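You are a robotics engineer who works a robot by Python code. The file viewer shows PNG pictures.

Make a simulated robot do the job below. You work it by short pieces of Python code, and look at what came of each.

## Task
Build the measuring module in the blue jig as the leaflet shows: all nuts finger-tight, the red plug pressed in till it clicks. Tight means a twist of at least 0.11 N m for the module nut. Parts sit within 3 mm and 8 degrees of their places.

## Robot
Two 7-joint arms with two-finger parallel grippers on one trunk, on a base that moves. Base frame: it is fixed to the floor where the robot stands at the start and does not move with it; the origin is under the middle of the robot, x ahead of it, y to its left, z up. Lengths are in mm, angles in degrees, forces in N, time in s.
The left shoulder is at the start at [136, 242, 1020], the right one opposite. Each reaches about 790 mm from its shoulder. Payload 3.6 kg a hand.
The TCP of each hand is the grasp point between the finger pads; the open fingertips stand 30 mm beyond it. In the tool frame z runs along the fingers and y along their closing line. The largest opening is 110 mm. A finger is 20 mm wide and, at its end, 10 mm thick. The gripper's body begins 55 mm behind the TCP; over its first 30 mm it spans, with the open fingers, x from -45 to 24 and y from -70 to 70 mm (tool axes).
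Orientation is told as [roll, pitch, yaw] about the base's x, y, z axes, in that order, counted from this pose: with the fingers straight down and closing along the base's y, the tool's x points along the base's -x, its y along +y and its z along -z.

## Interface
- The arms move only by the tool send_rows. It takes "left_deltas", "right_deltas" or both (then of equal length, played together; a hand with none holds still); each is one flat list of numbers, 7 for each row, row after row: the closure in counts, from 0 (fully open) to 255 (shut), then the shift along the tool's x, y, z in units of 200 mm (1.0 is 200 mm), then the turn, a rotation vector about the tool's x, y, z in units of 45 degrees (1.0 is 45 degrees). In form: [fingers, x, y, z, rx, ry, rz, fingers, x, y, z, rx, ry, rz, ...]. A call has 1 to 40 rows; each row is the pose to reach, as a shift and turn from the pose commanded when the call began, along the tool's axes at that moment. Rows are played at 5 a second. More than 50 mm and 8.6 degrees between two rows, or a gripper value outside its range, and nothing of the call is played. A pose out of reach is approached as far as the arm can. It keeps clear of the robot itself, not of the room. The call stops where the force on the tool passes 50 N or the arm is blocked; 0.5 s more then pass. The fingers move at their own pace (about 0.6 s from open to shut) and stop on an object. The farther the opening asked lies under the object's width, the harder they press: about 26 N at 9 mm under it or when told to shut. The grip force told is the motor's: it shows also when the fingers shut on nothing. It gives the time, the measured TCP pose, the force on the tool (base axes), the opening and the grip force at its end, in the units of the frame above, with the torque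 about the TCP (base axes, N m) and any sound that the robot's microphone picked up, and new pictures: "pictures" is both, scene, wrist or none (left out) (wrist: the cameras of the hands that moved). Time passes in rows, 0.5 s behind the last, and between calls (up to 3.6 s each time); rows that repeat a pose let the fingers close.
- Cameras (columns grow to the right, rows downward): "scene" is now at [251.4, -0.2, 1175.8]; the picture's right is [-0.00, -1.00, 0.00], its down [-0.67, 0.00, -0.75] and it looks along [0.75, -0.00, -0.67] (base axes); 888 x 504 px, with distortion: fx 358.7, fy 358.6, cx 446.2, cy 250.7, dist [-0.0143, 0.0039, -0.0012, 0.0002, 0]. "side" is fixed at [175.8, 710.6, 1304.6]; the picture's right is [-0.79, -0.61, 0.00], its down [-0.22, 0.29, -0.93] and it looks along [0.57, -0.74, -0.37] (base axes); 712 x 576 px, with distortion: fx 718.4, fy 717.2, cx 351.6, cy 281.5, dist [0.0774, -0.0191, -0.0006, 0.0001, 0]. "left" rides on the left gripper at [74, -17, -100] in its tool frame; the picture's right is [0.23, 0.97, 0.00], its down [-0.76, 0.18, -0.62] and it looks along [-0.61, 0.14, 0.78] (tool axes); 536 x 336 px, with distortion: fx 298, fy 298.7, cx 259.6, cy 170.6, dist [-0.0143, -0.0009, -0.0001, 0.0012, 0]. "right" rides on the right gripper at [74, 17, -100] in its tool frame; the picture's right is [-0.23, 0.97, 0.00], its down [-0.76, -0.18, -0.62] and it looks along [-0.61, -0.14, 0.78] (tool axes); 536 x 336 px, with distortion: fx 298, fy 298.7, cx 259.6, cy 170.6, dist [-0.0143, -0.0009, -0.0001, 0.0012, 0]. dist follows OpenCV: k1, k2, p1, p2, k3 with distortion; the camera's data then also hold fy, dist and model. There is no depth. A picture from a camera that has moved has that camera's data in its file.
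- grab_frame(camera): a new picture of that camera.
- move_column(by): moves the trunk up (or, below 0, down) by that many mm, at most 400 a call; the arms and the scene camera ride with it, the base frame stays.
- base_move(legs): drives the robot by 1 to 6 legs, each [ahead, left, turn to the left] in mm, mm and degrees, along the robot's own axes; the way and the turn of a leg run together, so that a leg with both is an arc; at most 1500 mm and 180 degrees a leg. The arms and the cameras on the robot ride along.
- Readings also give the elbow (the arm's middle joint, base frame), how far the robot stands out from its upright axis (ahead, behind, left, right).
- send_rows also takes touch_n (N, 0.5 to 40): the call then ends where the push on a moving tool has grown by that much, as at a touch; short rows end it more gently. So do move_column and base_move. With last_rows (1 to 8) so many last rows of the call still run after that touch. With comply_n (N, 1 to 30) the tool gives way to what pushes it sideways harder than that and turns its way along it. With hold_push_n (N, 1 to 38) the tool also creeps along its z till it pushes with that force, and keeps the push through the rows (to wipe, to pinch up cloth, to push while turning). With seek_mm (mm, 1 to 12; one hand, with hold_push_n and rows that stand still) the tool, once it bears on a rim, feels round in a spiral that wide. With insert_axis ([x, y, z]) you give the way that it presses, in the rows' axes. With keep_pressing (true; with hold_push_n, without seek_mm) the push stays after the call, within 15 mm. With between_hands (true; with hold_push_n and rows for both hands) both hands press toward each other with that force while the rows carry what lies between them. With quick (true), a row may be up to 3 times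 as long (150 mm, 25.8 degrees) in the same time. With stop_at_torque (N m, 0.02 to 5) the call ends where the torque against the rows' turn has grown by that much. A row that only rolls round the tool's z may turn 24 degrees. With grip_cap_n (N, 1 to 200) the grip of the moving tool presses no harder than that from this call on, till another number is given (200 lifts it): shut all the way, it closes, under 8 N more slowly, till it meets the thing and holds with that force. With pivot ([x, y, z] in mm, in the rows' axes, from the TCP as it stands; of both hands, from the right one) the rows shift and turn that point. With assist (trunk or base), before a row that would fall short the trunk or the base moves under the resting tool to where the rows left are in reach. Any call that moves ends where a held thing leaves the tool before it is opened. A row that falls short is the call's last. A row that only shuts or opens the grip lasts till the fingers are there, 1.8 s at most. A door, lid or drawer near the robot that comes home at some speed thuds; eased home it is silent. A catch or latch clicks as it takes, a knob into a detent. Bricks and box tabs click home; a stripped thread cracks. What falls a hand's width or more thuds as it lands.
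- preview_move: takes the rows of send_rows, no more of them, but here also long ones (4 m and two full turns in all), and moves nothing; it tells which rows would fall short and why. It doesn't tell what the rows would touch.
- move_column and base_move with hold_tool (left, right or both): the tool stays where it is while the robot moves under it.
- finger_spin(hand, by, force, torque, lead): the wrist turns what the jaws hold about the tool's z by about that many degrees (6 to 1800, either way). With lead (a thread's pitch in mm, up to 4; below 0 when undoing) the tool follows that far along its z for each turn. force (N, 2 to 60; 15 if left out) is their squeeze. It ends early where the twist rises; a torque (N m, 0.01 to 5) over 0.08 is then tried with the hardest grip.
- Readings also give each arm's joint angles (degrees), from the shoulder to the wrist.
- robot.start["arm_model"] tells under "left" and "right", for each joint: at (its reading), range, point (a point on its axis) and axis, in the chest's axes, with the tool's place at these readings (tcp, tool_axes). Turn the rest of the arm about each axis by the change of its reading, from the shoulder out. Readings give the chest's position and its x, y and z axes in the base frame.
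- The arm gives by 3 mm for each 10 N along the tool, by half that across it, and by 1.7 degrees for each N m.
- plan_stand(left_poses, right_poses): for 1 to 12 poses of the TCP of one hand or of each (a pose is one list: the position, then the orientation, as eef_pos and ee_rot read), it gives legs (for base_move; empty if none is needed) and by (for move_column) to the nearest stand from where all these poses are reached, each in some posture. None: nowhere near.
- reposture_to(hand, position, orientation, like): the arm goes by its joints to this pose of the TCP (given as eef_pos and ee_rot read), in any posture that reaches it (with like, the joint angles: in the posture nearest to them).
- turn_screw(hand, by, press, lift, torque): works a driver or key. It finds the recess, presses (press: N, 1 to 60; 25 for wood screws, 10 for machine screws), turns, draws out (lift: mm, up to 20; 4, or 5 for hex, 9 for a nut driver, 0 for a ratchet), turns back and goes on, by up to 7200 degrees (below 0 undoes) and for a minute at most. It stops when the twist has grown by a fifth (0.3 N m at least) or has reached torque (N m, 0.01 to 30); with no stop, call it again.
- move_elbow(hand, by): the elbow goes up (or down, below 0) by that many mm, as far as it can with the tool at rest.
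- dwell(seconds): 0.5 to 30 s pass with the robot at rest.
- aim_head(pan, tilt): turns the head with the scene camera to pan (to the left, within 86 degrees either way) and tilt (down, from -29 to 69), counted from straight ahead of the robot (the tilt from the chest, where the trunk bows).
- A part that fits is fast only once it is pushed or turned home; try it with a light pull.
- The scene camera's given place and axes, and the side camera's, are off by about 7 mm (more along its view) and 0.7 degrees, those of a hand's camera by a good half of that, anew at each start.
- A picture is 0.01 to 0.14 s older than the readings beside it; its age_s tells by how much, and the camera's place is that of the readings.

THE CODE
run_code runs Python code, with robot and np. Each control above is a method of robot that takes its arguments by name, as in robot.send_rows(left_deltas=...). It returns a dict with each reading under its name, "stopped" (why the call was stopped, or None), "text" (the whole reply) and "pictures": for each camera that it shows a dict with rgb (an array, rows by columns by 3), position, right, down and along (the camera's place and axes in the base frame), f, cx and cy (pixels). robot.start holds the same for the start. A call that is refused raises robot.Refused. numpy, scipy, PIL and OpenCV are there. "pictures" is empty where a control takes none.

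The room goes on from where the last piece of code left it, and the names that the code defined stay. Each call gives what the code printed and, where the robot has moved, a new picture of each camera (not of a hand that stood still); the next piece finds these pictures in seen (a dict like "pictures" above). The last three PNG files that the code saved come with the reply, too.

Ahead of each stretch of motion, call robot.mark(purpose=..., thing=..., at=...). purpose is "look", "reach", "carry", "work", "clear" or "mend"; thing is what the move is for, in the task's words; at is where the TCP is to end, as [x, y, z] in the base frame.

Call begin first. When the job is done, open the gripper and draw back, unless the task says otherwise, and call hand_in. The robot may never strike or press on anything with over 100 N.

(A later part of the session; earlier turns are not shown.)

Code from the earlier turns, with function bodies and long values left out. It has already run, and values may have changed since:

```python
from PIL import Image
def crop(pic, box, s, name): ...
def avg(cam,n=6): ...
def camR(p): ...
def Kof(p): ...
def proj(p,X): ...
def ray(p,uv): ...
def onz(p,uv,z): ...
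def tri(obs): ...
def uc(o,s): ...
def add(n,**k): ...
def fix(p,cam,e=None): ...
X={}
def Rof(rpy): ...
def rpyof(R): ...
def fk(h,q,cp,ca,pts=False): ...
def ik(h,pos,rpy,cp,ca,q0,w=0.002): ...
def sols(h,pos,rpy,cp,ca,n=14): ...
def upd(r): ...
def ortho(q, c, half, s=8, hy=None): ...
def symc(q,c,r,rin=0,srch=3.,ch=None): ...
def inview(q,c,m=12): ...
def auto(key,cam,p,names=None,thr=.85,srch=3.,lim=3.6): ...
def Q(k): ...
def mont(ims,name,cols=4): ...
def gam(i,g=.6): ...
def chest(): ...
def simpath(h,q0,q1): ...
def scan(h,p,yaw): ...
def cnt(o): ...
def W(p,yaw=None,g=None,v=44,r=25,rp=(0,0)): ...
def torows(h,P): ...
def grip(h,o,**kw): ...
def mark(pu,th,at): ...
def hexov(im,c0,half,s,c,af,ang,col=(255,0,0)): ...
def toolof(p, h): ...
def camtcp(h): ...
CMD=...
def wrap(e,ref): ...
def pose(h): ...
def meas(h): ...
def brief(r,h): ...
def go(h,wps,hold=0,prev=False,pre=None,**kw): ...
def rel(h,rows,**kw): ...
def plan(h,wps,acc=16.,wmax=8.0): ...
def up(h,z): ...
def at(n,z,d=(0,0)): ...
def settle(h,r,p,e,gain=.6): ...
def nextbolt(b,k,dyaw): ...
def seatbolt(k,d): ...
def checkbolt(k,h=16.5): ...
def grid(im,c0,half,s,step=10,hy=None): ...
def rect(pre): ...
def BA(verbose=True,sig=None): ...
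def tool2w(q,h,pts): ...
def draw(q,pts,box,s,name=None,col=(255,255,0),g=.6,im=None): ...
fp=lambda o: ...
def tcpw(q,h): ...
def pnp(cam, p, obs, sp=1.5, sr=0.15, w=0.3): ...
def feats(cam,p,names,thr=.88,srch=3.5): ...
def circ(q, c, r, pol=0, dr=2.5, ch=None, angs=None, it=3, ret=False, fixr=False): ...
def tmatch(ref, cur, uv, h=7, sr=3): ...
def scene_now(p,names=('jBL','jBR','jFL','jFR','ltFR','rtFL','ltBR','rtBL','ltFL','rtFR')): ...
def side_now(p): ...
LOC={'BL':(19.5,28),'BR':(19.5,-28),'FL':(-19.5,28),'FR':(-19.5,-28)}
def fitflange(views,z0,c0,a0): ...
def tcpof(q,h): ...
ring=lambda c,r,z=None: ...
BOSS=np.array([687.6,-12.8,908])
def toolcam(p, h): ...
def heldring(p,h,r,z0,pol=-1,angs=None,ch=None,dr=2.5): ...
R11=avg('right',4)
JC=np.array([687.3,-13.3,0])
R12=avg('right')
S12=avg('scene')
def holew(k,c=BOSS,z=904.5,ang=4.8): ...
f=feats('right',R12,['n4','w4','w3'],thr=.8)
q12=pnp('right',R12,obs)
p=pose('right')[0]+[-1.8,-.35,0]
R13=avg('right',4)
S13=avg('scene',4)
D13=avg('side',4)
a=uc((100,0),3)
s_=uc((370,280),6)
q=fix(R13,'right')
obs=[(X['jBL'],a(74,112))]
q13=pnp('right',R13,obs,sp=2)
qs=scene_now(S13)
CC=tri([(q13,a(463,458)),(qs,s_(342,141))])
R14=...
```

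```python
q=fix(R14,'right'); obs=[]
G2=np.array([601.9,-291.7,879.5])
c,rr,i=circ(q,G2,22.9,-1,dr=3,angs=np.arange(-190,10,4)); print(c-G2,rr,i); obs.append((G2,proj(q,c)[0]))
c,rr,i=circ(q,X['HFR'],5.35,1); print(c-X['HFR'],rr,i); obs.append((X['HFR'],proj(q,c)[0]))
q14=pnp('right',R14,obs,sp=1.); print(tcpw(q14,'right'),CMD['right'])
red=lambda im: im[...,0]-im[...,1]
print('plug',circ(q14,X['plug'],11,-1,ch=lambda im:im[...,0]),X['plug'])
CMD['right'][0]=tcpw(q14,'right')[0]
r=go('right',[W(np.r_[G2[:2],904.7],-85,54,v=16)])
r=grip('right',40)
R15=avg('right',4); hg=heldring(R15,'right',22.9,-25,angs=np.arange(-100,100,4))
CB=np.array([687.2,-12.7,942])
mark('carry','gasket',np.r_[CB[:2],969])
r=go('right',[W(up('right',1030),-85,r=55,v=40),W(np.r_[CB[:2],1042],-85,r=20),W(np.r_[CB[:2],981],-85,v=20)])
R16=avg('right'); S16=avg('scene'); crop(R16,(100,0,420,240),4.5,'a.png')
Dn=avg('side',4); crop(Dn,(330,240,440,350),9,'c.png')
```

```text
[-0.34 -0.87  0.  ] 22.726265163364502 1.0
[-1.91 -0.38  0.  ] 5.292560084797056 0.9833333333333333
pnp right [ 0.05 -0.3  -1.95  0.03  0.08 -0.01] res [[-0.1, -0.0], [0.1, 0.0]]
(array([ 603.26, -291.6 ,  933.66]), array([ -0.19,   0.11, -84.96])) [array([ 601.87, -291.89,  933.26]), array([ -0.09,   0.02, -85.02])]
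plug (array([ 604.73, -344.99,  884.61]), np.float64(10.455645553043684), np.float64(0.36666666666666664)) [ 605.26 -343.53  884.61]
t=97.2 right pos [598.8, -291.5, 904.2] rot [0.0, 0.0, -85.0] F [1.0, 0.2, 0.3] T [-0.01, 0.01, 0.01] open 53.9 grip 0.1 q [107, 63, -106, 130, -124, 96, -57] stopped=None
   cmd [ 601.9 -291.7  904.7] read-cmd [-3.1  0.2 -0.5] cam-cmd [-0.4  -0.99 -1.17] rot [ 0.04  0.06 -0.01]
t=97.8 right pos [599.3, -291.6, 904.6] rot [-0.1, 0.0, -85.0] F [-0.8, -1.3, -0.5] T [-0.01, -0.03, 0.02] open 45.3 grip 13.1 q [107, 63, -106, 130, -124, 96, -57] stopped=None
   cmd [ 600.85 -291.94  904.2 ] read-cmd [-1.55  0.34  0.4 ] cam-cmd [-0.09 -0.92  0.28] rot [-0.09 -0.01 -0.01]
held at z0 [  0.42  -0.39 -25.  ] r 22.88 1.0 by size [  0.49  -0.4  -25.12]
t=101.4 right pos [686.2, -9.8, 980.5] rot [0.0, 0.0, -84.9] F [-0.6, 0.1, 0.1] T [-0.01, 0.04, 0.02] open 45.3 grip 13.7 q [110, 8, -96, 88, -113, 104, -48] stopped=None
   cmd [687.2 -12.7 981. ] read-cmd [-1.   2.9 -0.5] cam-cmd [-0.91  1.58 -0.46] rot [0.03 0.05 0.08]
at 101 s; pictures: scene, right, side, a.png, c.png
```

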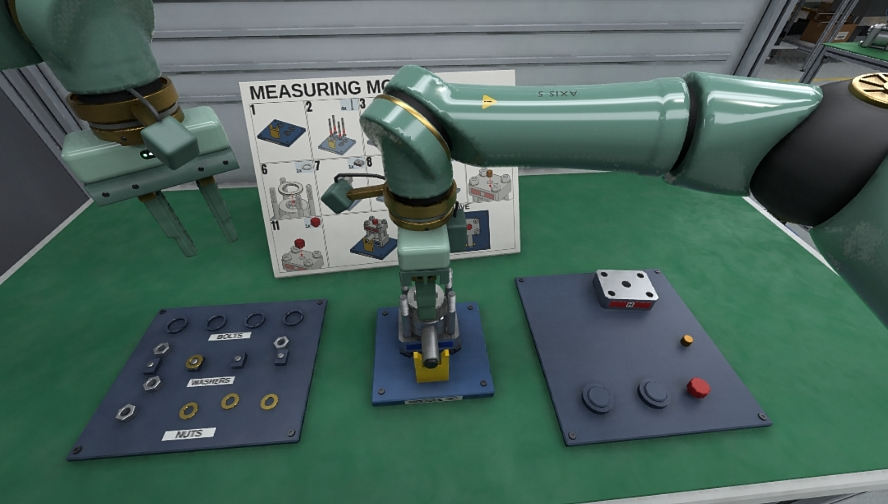

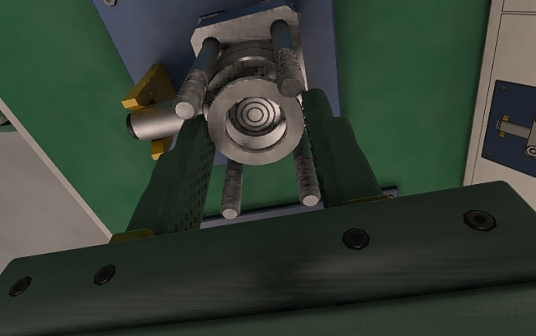

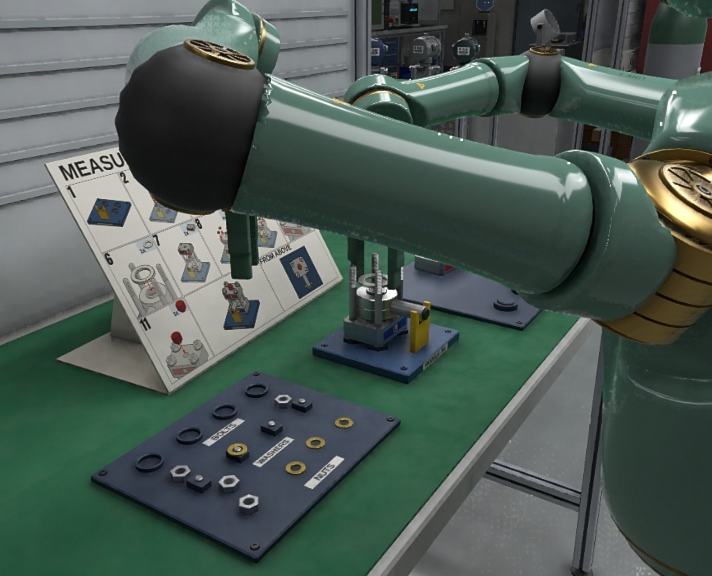

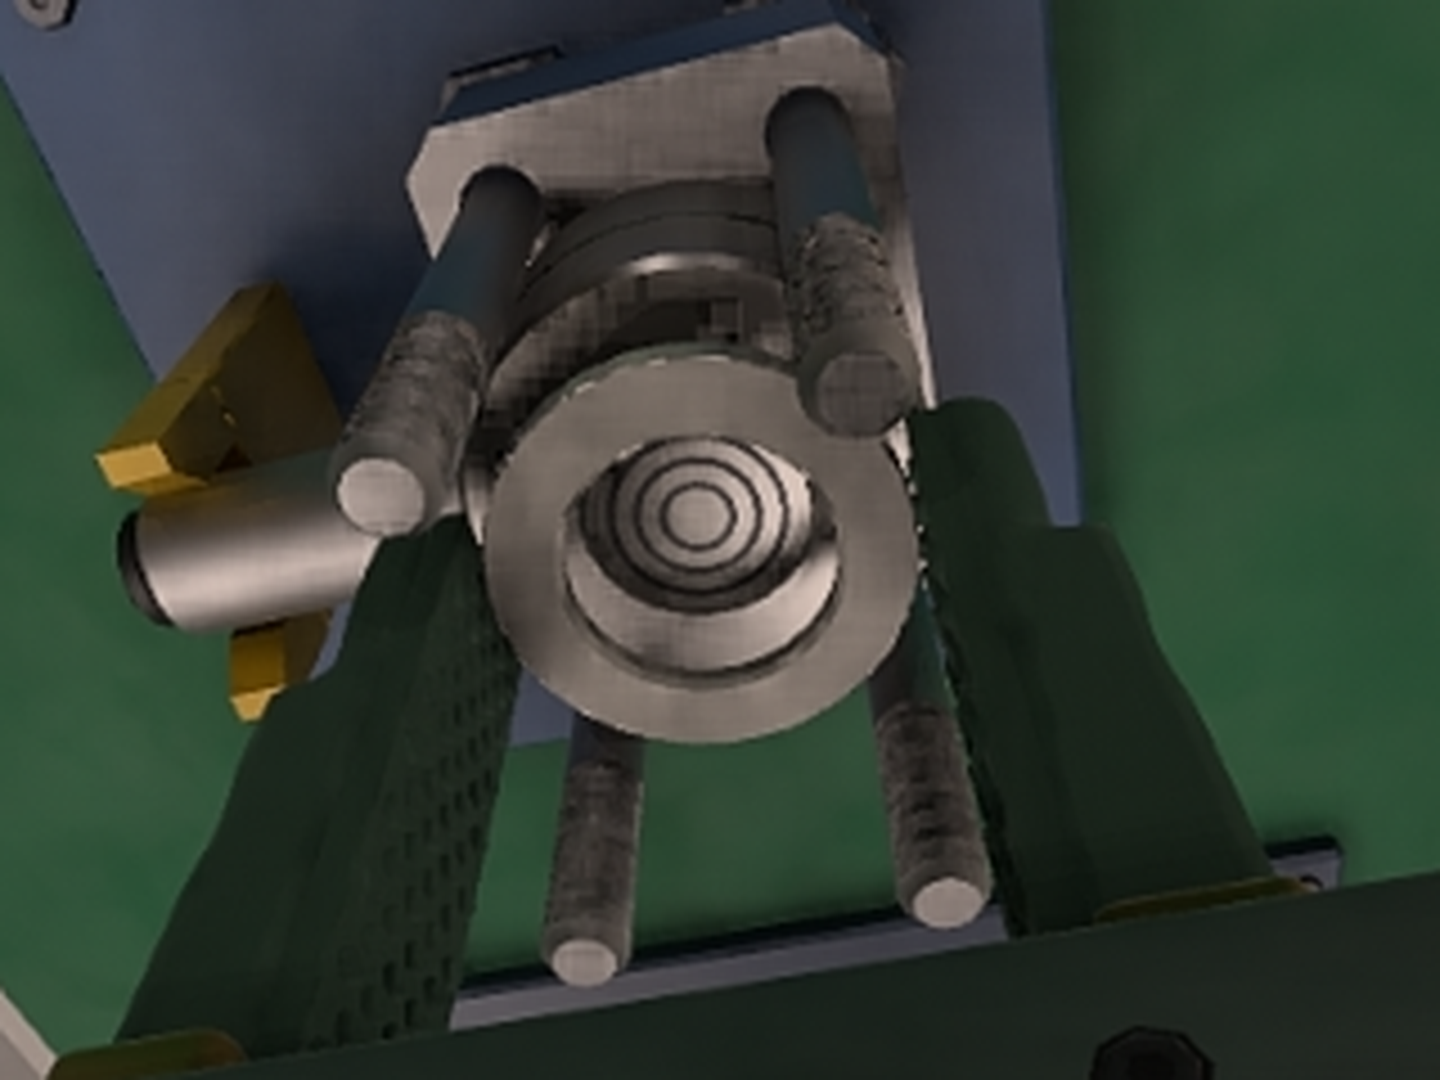

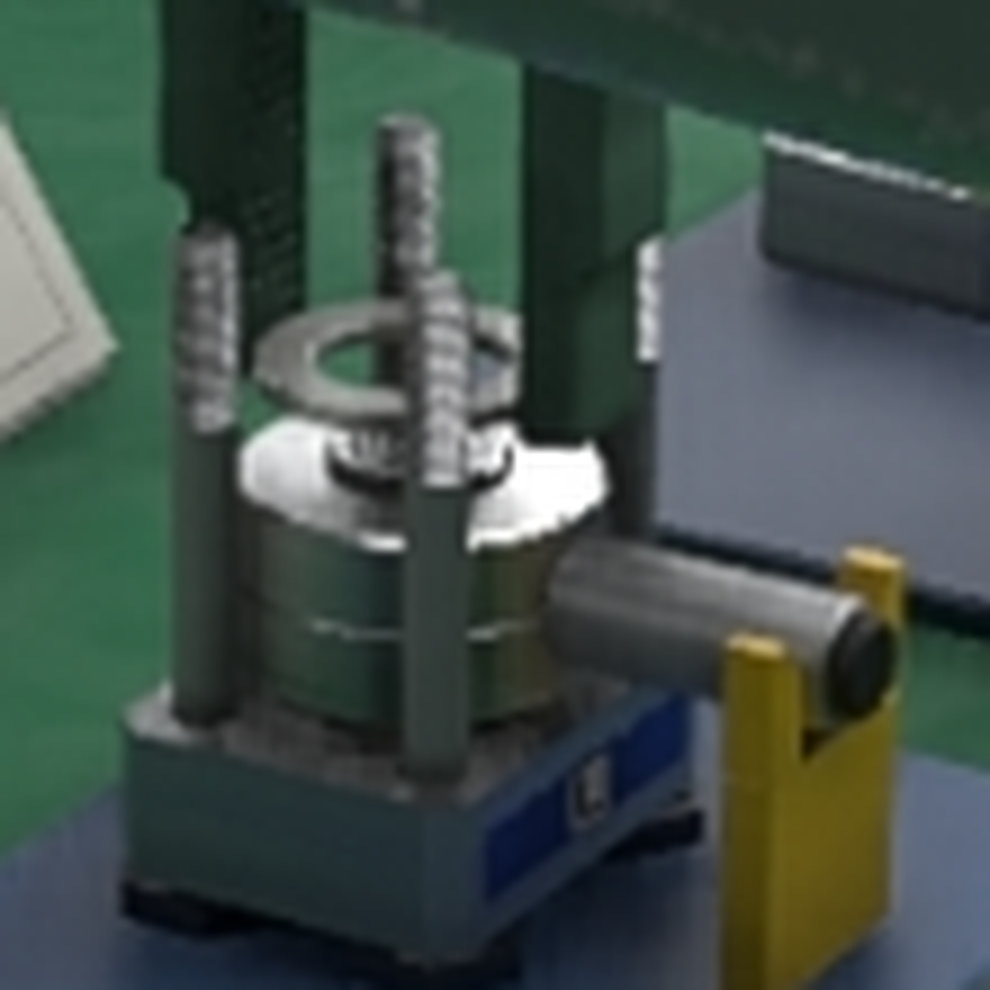

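```python
a=uc((100,0),4.5); q=fix(R16,'right'); obs=[]
c,rr,i=circ(q,CB,6.5,-1,dr=2); c,rr,i=circ(q,onz(q,a(699,516),942),6.5,-1,dr=1); print(c-CB,rr,i); obs.append((CB,proj(q,c)[0]))
for k in('FL','BL'):
    hc=holew(k); c,rr,i=circ(q,hc,5.35,1,angs=np.arange(10,170,4),fixr=True,dr=2); print(k,c-hc,i); obs.append((hc,proj(q,c)[0]))
q16=pnp('right',R16,obs); tp=tcpw(q16,'right'); print(tp)
for k,v in dict(FL=(381,497),BL=(860,390),FR=(585,962),BR=(946,903)).items():
    c=onz(q16,a(*v),980.9); c2,rr,i=circ(q16,c,3.4,0,dr=.7); print(k,c,c2,round(rr,2),i,c2-X['t'+k],c2-holew(k))
gc=tp[0]+Rof(tp[1])@(Rof([0,0,0]).T@np.array([.47,-.4,-25.1])); print(gc,CB-gc)
d=np.r_[(CB-gc)[:2],0]
CMD['right'][0]=tp[0]
assert np.abs(d).max()<3.5
r=rel('right',[(40,d*min(1,z/6)+[0,0,-z]) for z in (3.5,6.5,8.5,10.3,11.8,13,14.2,15.3)],touch_n=3)
R17=avg('right',4); crop(R17,(150,20,370,200),5,'a.png')
Dn=avg('side',4); crop(Dn,(330,240,440,350),9,'c.png')
```

```text
[-1.02  0.08  0.  ] 6.465170198577754 1.0
FL [-0.9  -0.05  0.  ] 0.975
BL [-1.01  0.01  0.  ] 0.975
pnp right [ 0.97  0.03 -0.38  0.01  0.01 -0.  ] res [[0.1, 0.0], [-0.1, -0.1], [-0.0, 0.1]]
(array([688.08, -11.3 , 980.85]), array([  0.07,   0.11, -84.94]))
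FL [665.68  13.17 980.9 ] [665.72  13.08 980.9 ] 3.43 0.9166666666666666 [ 0.97  0.57 -0.38] [-0.11 -0.39 76.4 ]
BL [704.67  16.6  980.9 ] [704.74  16.05 980.9 ] 3.64 0.5833333333333334 [0.63 0.11 0.01] [ 0.05 -0.68 76.4 ]
FR [670.91 -42.32 980.9 ] [670.78 -42.52 980.9 ] 3.48 1.0 [0.61 0.76 0.26] [ 0.27 -0.18 76.4 ]
BR [709.08 -39.1  980.9 ] [709.26 -39.27 980.9 ] 3.47 0.9333333333333333 [0.73 0.56 0.06] [-0.11 -0.2  76.4 ]
[687.75 -11.75 955.75] [ -0.55  -0.95 -13.75]
t=103.4 right pos [686.4, -12.1, 967.8] rot [-0.1, 0.0, -85.0] F [0.5, 0.1, -0.2] T [0.01, 0.01, 0.02] open 45.3 grip 13.7 q [109, 8, -96, 88, -114, 103, -47] stopped=stopped in row 7 (right hand): the force on the tool changed by as much as was asked; the commanded pose now lies on the row's line, as far along as the tool got
   cmd [687.53 -12.25 965.55] read-cmd [-1.13  0.15  2.25] cam-cmd [-0.31 -2.06  3.87] rot [-0.05  0.01 -0.01]
at 103 s; pictures: scene, right, side, a.png, c.png
```

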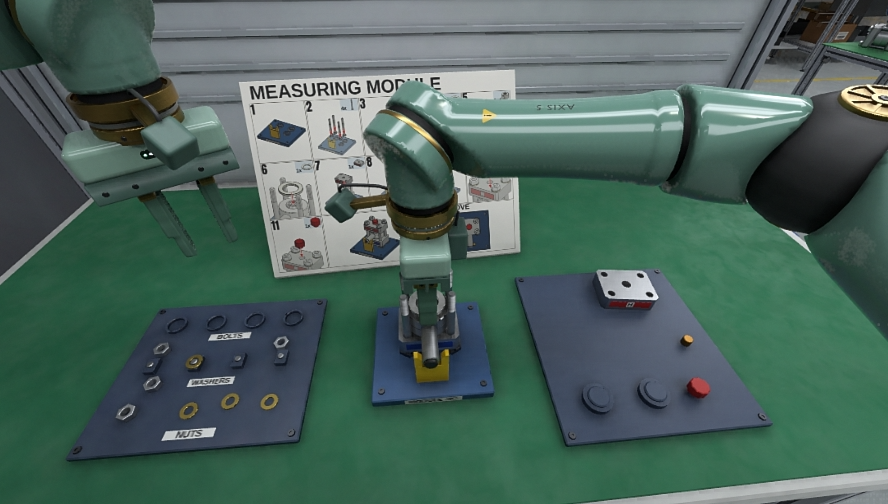

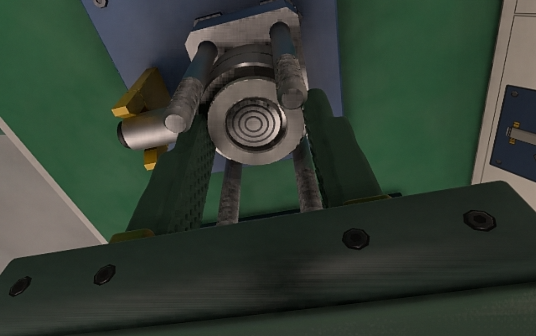

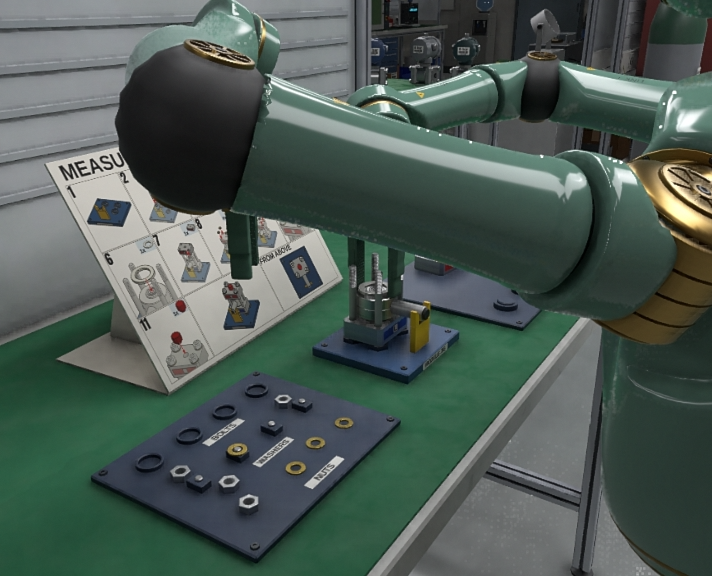

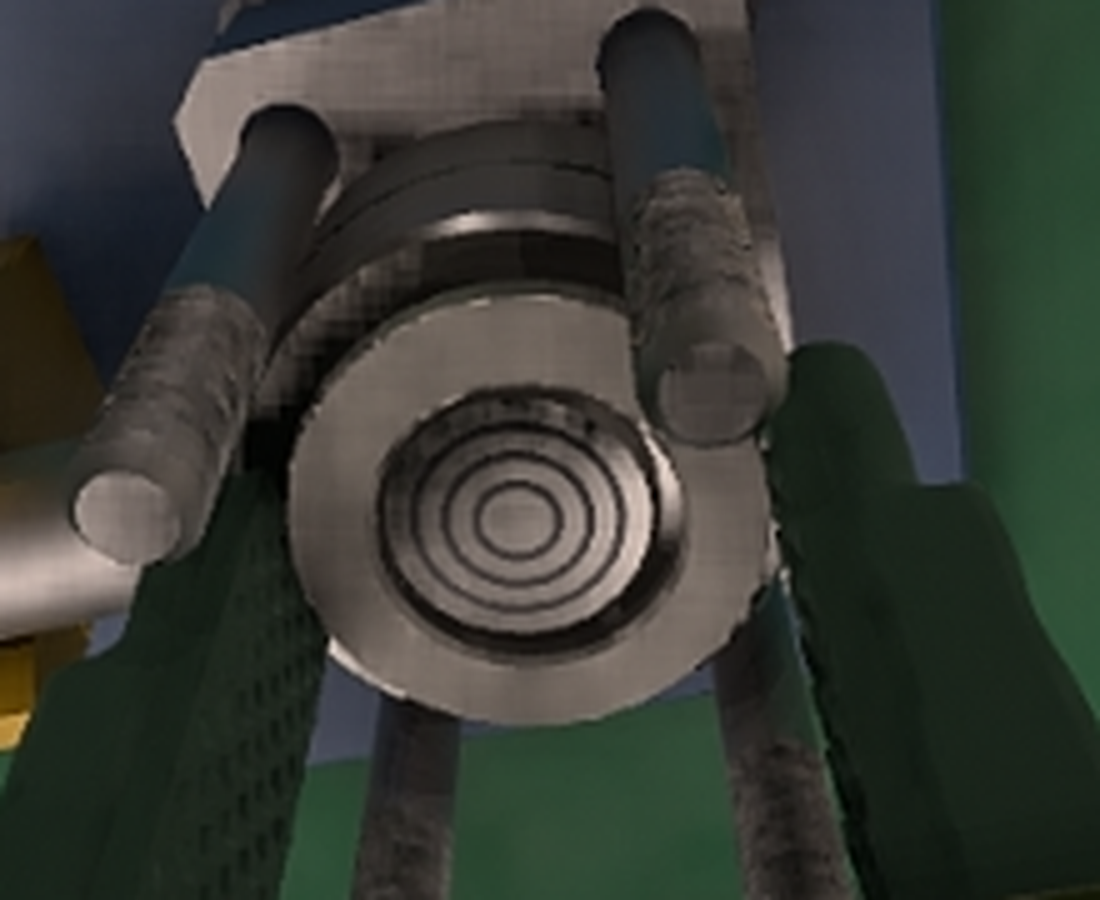

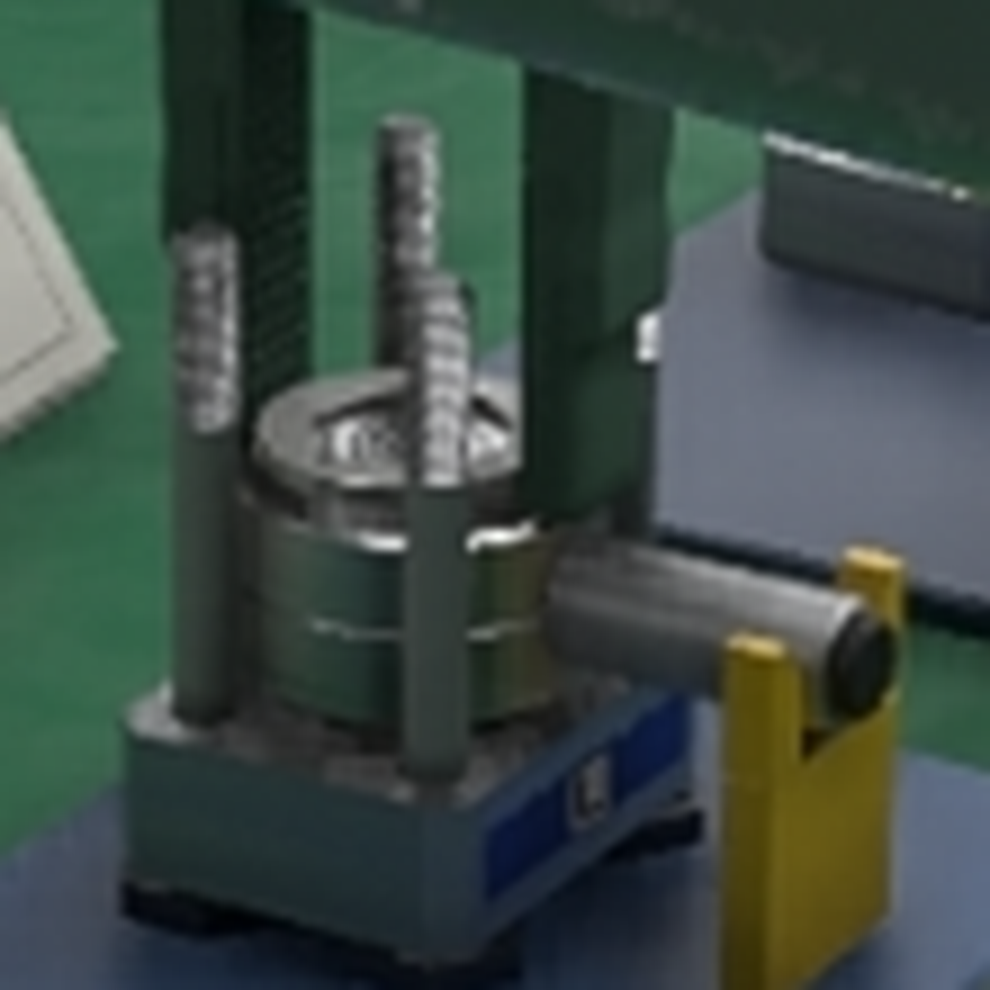

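```python
Hc,Ha=rect('H')[:2]
mark('clear','gasket',up('right',1030))
grip('right',53)
mark('reach','H flange',np.r_[Hc[:2],906])
r=go('right',[W(up('right',1042),-85,53,r=22,v=35),W(np.r_[Hc[:2],1025],Ha-90,80,r=45),W(np.r_[Hc[:2],940],Ha-90,80)])
R18=avg('right'); S18=avg('scene'); D18=avg('side'); crop(R18,(100,0,420,240),3,'a.png'); crop(S18,(370,255,500,410),7,'b.png'); crop(D18,(330,240,450,360),8,'c.png')
q=fix(R18,'right'); obs=[]
for n in('HBL','HBR','HFL','HFR'):
    c,rr,i=circ(q,X[n],5.35,1); print(n,c-X[n],round(rr,2),i)
    if i>.7: obs.append((X[n],proj(q,c)[0]))
q18=pnp('right',R18,obs); print(tcpw(q18,'right'),CMD['right'])
HC=np.r_[Hc[:2],891.7]; print('centre hole',circ(q18,HC,6.7,1),Hc)
```

```text
t=104.0 right pos [686.8, -12.7, 969.7] rot [-0.1, 0.0, -85.0] F [-0.3, 0.0, 0.4] T [0.0, 0.0, 0.0] open 53.0 grip 0.0 q [109, 8, -96, 88, -114, 103, -47] stopped=None
   cmd [686.81 -13.2  968.61] read-cmd [-0.01  0.5   1.09] cam-cmd [ 1.01 -0.52  0.51] rot [-0.01 -0.04 -0.03]
t=107.2 right pos [763.5, -310.8, 940.5] rot [0.1, -0.2, -92.3] F [0.0, 0.3, -0.3] T [0.03, -0.02, 0.02] open 79.3 grip 0.1 q [111, 46, -106, 90, -113, 98, -75] stopped=None
   cmd [ 765.54 -311.41  940.  ] read-cmd [-2.04  0.61  0.5 ] cam-cmd [-2.85 -2.04  0.52] rot [ 0.14 -0.21  0.26]
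HBL [-2.2 -1.4  0. ] 5.37 1.0
HBR [-2.32 -1.53  0.  ] 5.34 1.0
HFL [-2.15 -1.44  0.  ] 5.35 1.0
HFR [-2.28 -1.41  0.  ] 5.29 1.0
pnp right [ 1.62 -1.4  -1.15  0.06  0.06 -0.03] res [[0.0, 0.1], [0.1, -0.1], [-0.1, -0.1], [0.0, 0.0]]
(array([ 765.61, -312.44,  940.48]), array([  0.23,  -0.17, -92.22])) [array([ 764.07, -311.84,  940.31]), array([  0.06,  -0.08, -92.44])]
centre hole (array([ 765.55, -311.39,  891.7 ]), np.float64(6.810996084947299), np.float64(1.0)) [ 765.54 -311.41  891.65]
at 107 s; pictures: scene, right, side, a.png, b.png, c.png
```

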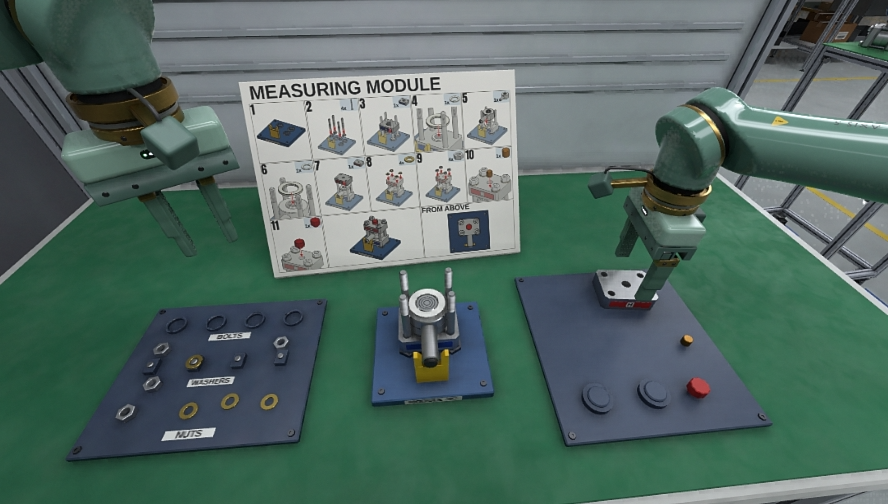

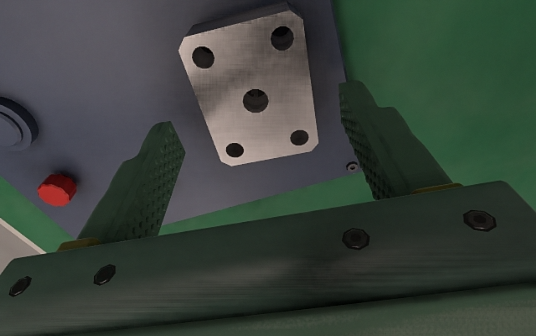

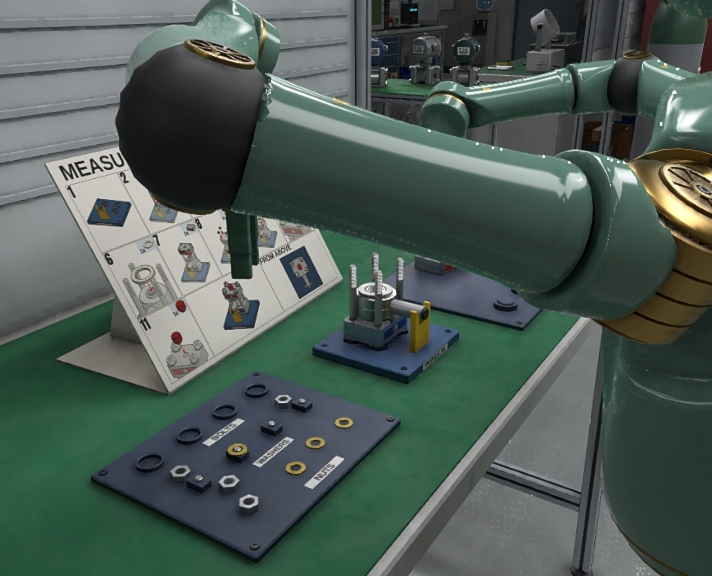

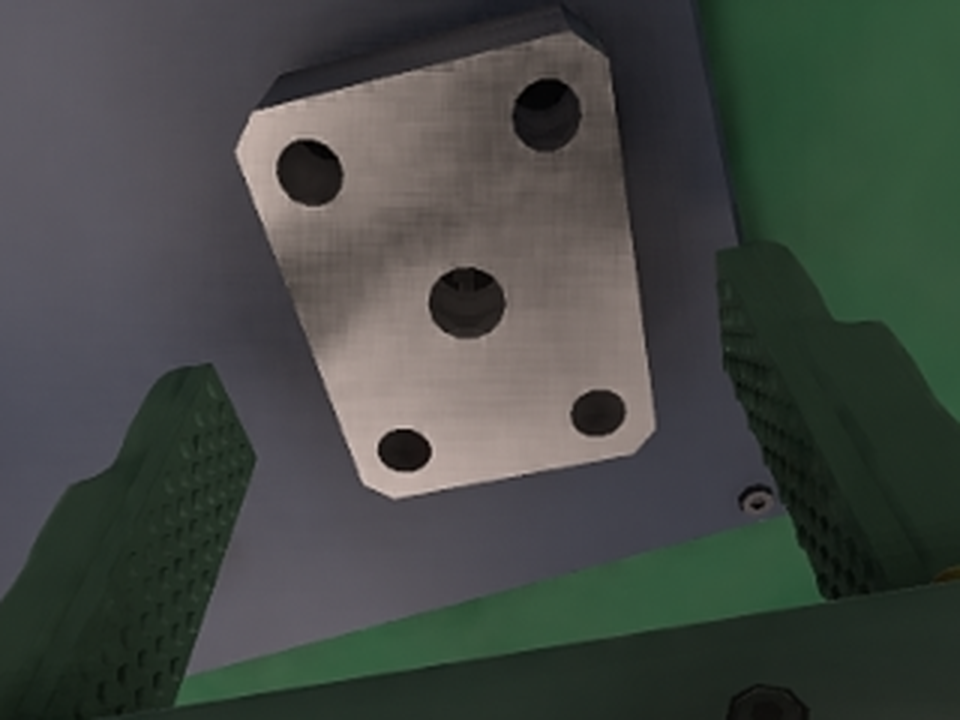

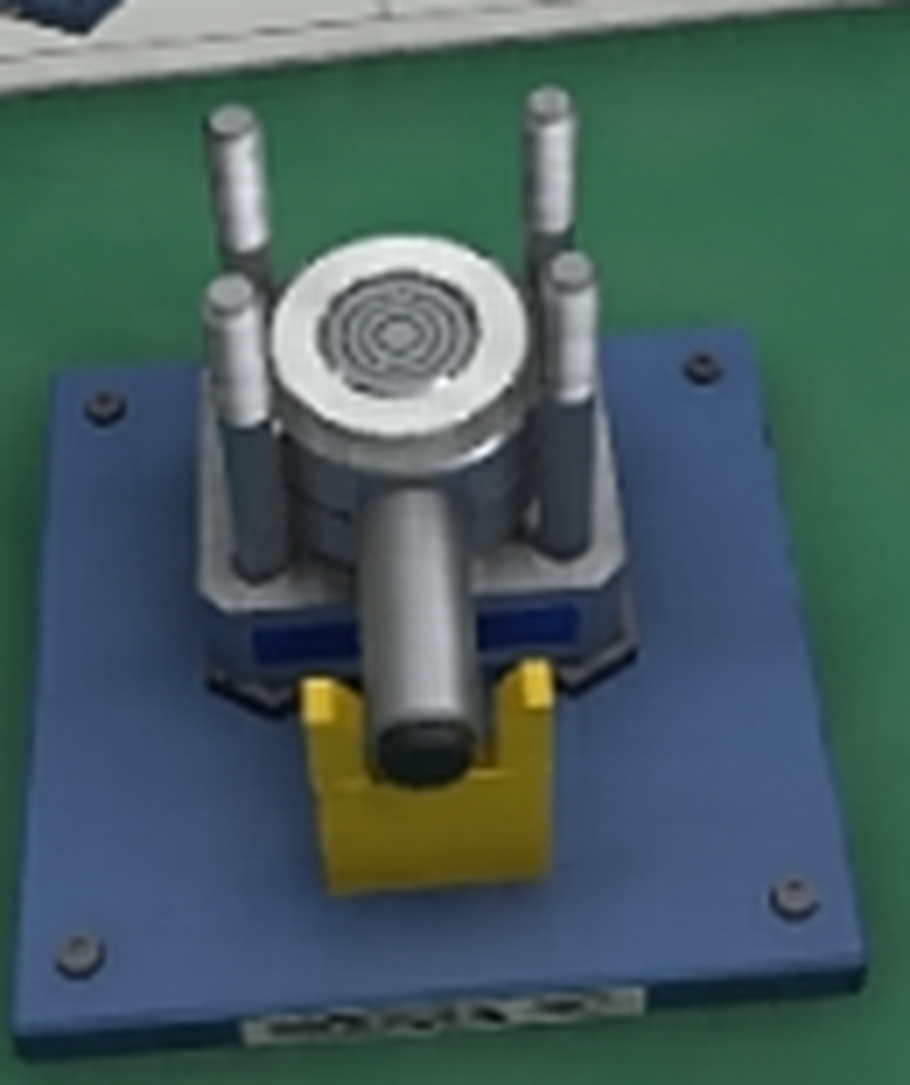

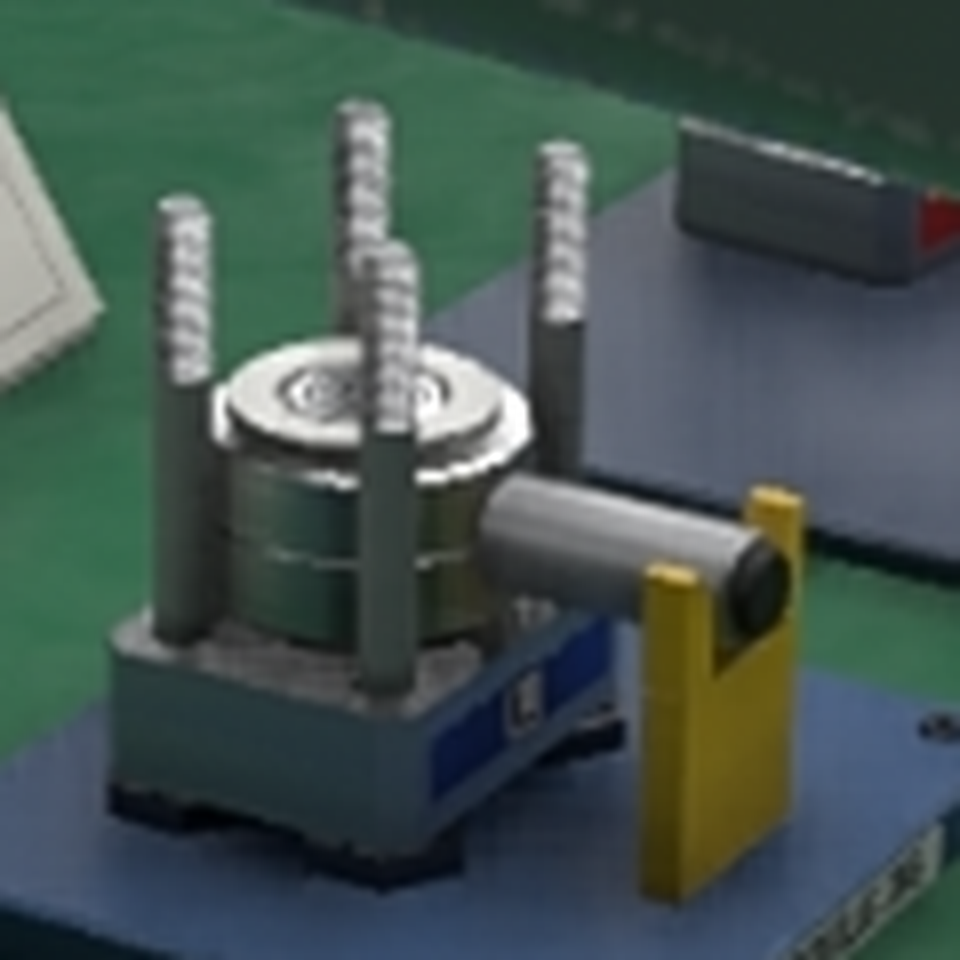

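```python
CMD['right'][0]=tcpw(q18,'right')[0]
r=go('right',[W(np.r_[Hc[:2],906],Ha-90,72,v=18)])
r=grip('right',0)
R19=avg('right',4); qt=toolcam(R19,'right'); print(circ(qt,[0,0,-14.3],6.8,1))
TIP={'FL':[665.7,13.1],'BL':[704.7,16.3],'FR':[670.8,-42.5],'BR':[709.25,-39.3]}
JC=np.r_[np.mean(list(TIP.values()),0)-[.3,.3],0]
mark('carry','H flange',np.r_[JC[:2],981])
r=go('right',[W(up('right',1046),Ha-90,r=50,v=35),W(np.r_[JC[:2],1046],-85.1,r=16),W(np.r_[JC[:2],1026],-85.1,v=12)])
R20=avg('right'); S20=avg('scene'); D20=avg('side')
crop(R20,(100,0,420,240),3,'a.png'); crop(S20,(370,190,500,410),6,'b.png'); crop(D20,(320,220,440,370),8,'c.png')
```

```text
t=108.2 right pos [763.7, -310.7, 907.4] rot [0.1, -0.3, -92.7] F [1.0, -0.3, 1.1] T [-0.01, -0.03, 0.01] open 71.9 grip 0.1 q [106, 45, -106, 89, -114, 94, -73] stopped=None
   cmd [ 765.54 -311.41  906.  ] read-cmd [-1.84  0.71  1.4 ] cam-cmd [-2.21  0.86  0.74] rot [ 0.12 -0.22 -0.17]
t=109.2 right pos [763.3, -310.6, 907.1] rot [0.2, -0.3, -92.7] F [1.9, 0.2, -0.9] T [-0.13, 0.11, 0.03] open 60.0 grip 26.2 q [106, 45, -106, 89, -114, 94, -73] stopped=None
   cmd [ 764.32 -310.94  906.64] read-cmd [-1.02  0.34  0.46] cam-cmd [-1.39  0.41 -0.15] rot [ 0.12 -0.12 -0.06]
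(array([  1.13,  -0.22, -14.3 ]), np.float64(6.829730478015554), np.float64(1.0))
t=112.4 right pos [689.8, -13.2, 1026.3] rot [0.0, 0.0, -85.2] F [-0.1, -0.3, -7.5] T [-0.02, -0.01, -0.04] open 60.0 grip 25.7 q [116, 8, -94, 86, -110, 108, -51] stopped=None
   cmd [ 687.31  -13.4  1026.  ] read-cmd [2.49 0.2  0.3 ] cam-cmd [ 2.85 -0.54 -0.17] rot [ 0.1  -0.03 -0.12]
at 112 s; pictures: scene, right, side, a.png, b.png, c.png
```

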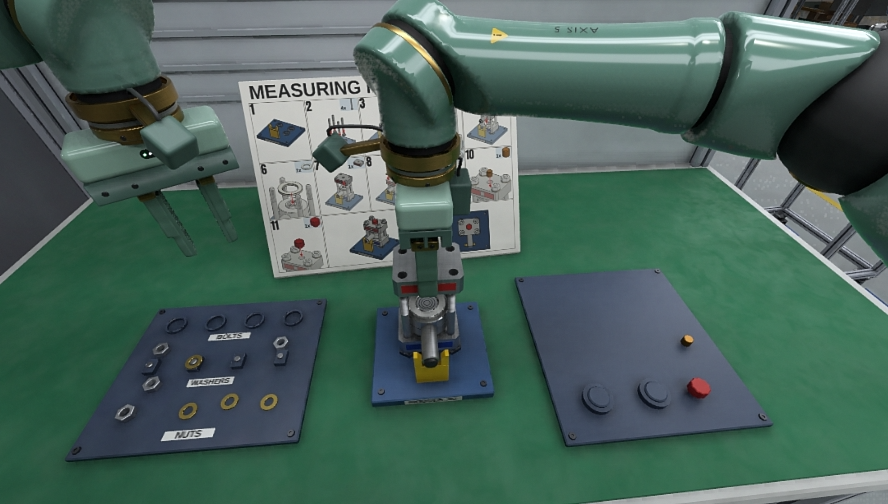

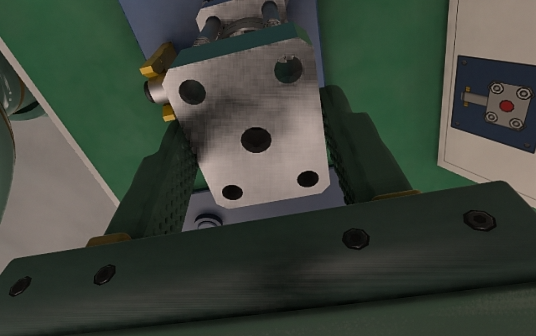

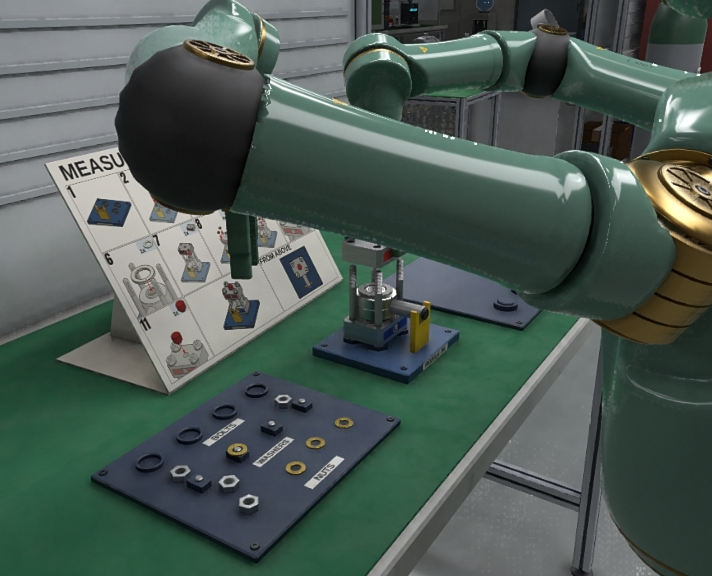

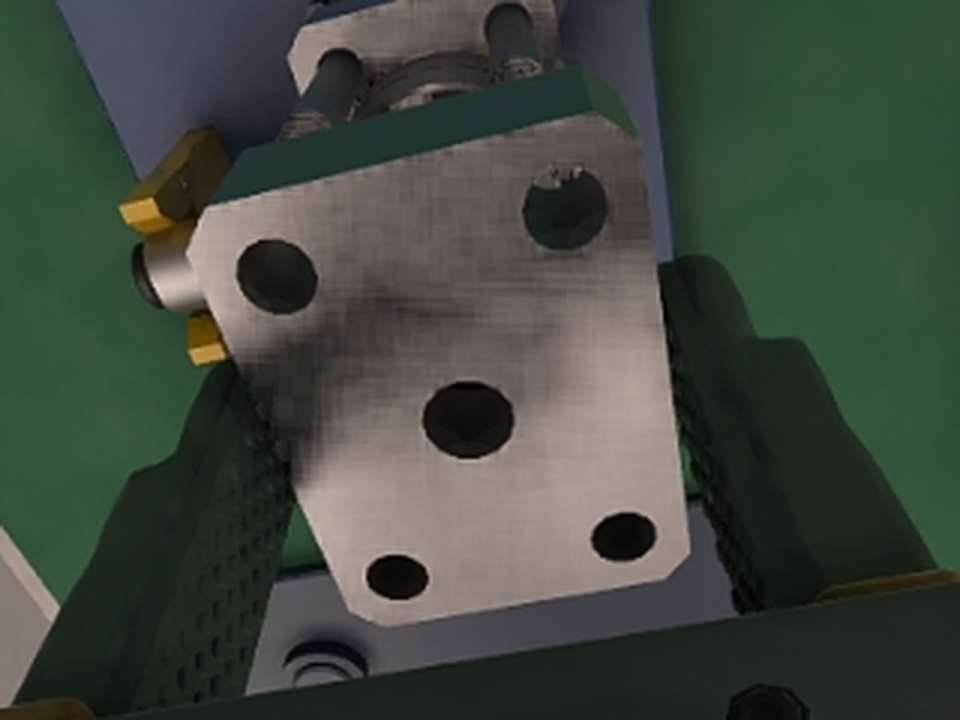

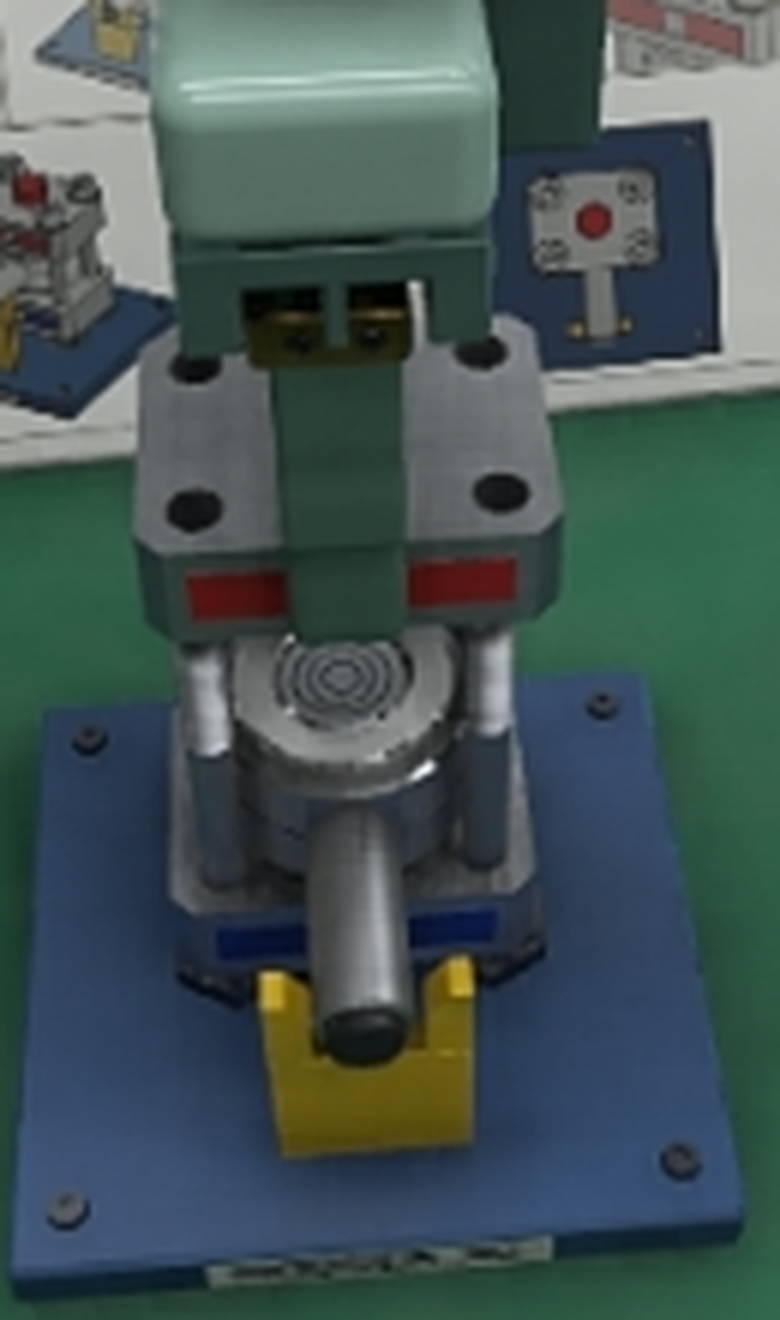

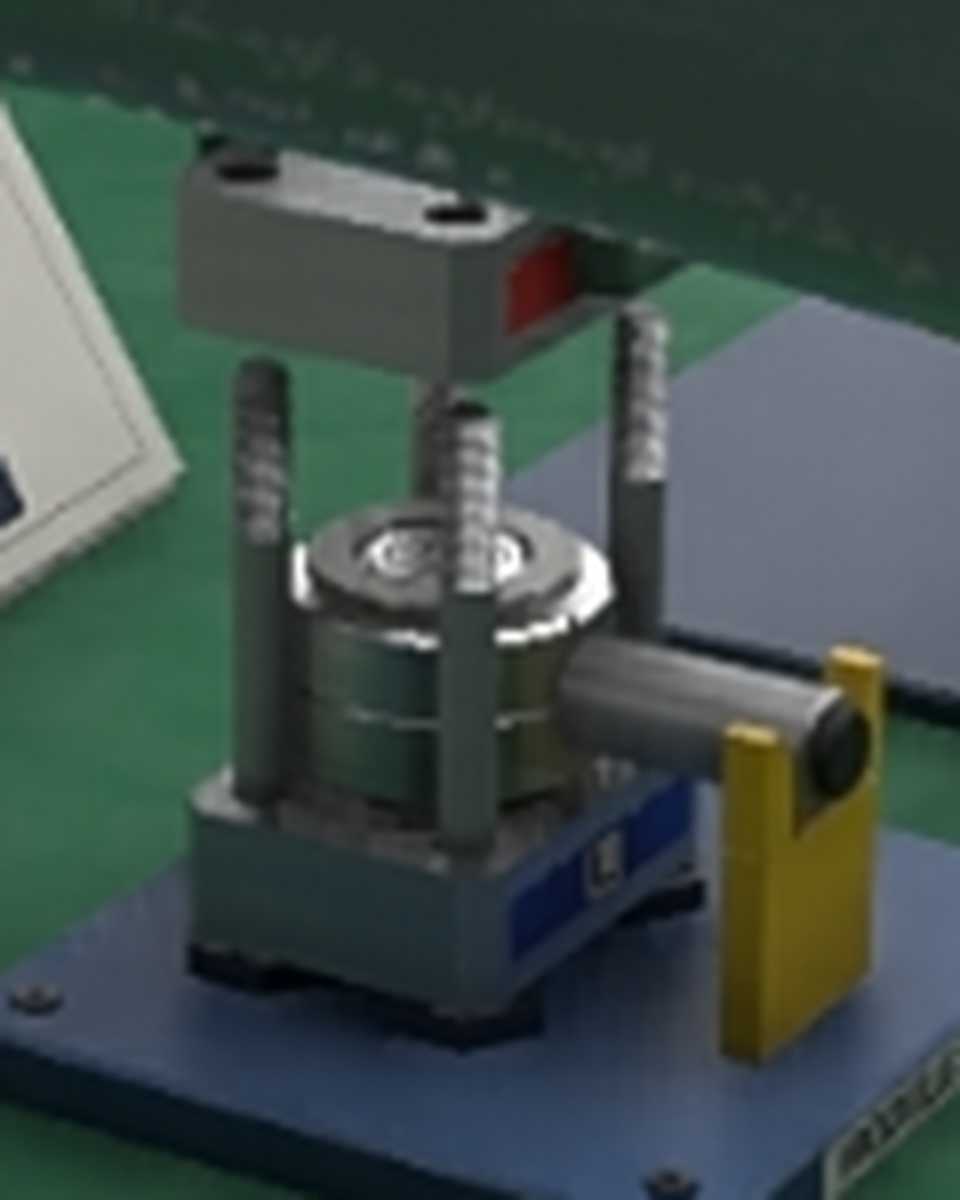

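```python
s_=uc((370,190),6); d_=uc((320,220),8)
qs=scene_now(S20); qd=side_now(D20)
fx=fitflange([(qs,dict(FL=s_(194,509),FR=s_(501,492))),(qd,dict(BL=d_(247,172),FL=d_(456,215)))],1012,JC,4.8)
q=fix(R20,'right'); obs=[]
for k in('FL','BL'):
    hc=holew(k); c,rr,i=circ(q,hc,5.35,1,angs=np.arange(10,170,4),fixr=True,dr=2.5); print(k,c-hc,i); obs.append((hc,proj(q,c)[0]))
q20=pnp('right',R20,obs); tp=tcpw(q20,'right'); print(tp)
for k in LOC:
    c,rr,i=circ(q20,holew(k,fx,tp[0][2]-14.3,fx[3]),5.35,1); print(k,c,round(rr,2),i,c[:2]-TIP[k])
```

```text
scene refs 4 0.13
FL 0.98; FR 0.97; BL 0.72; FL 0.83; 
fit [ 691.15  -15.14 1012.26    4.45] [-0.04 -0.21 -0.05 -0.16  0.48  0.21 -0.15  0.12  0.04]
BL [ 4.31 -1.65]
BR [ 4.24 -1.71]
FL [ 4.8  -1.25]
FR [ 3.72 -1.29]
FL [-0.54 -0.92  0.  ] 0.95
BL [-0.7  -0.89  0.  ] 0.875
pnp right [ 0.44 -0.51 -0.82  0.03  0.01  0.01] res [[-0.1, -0.0], [0.1, 0.0]]
(array([ 691.54,  -13.33, 1026.11]), array([  0.23,  -0.04, -85.25]))
BL [ 708.53   14.97 1011.81] 5.36 0.8666666666666667 [ 3.83 -1.33]
BR [ 713.25  -40.8  1011.81] 5.33 1.0 [ 4.  -1.5]
FL [ 669.76   11.7  1011.81] 5.34 1.0 [ 4.06 -1.4 ]
FR [ 674.45  -43.97 1011.81] 5.3 1.0 [ 3.65 -1.47]
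at 112 s; pictures: none, as the robot has not moved
```

```python
d=np.array([-3.95,1.45,0])
zs=[1.5,3,4.5,6,7.5,9,11,14,18,23,28,33,38,41.5,44,45.5,47,48.3,49.5]
r=rel('right',[(0,d*min(1,z/3)+[0,0,-z],.2*min(1,z/3)) for z in zs],touch_n=6)
Dn=avg('side',3); crop(Dn,(320,220,440,370),8,'c.png')
```

```text
t=116.7 right pos [685.6, -11.4, 982.2] rot [0.1, 0.0, -84.8] F [0.8, -0.7, -5.9] T [-0.04, -0.04, -0.04] open 60.0 grip 25.9 q [111, 8, -96, 88, -113, 104, -48] stopped=stopped in row 19 (right hand): the force on the tool changed by as much as was asked; the commanded pose now lies on the row's line, as far along as the tool got
   cmd [683.36 -11.95 976.5 ] read-cmd [2.24 0.55 5.7 ] cam-cmd [1.93 1.21 4.19] rot [0.11 0.03 0.15]
at 117 s; pictures: scene, right, side, c.png
```

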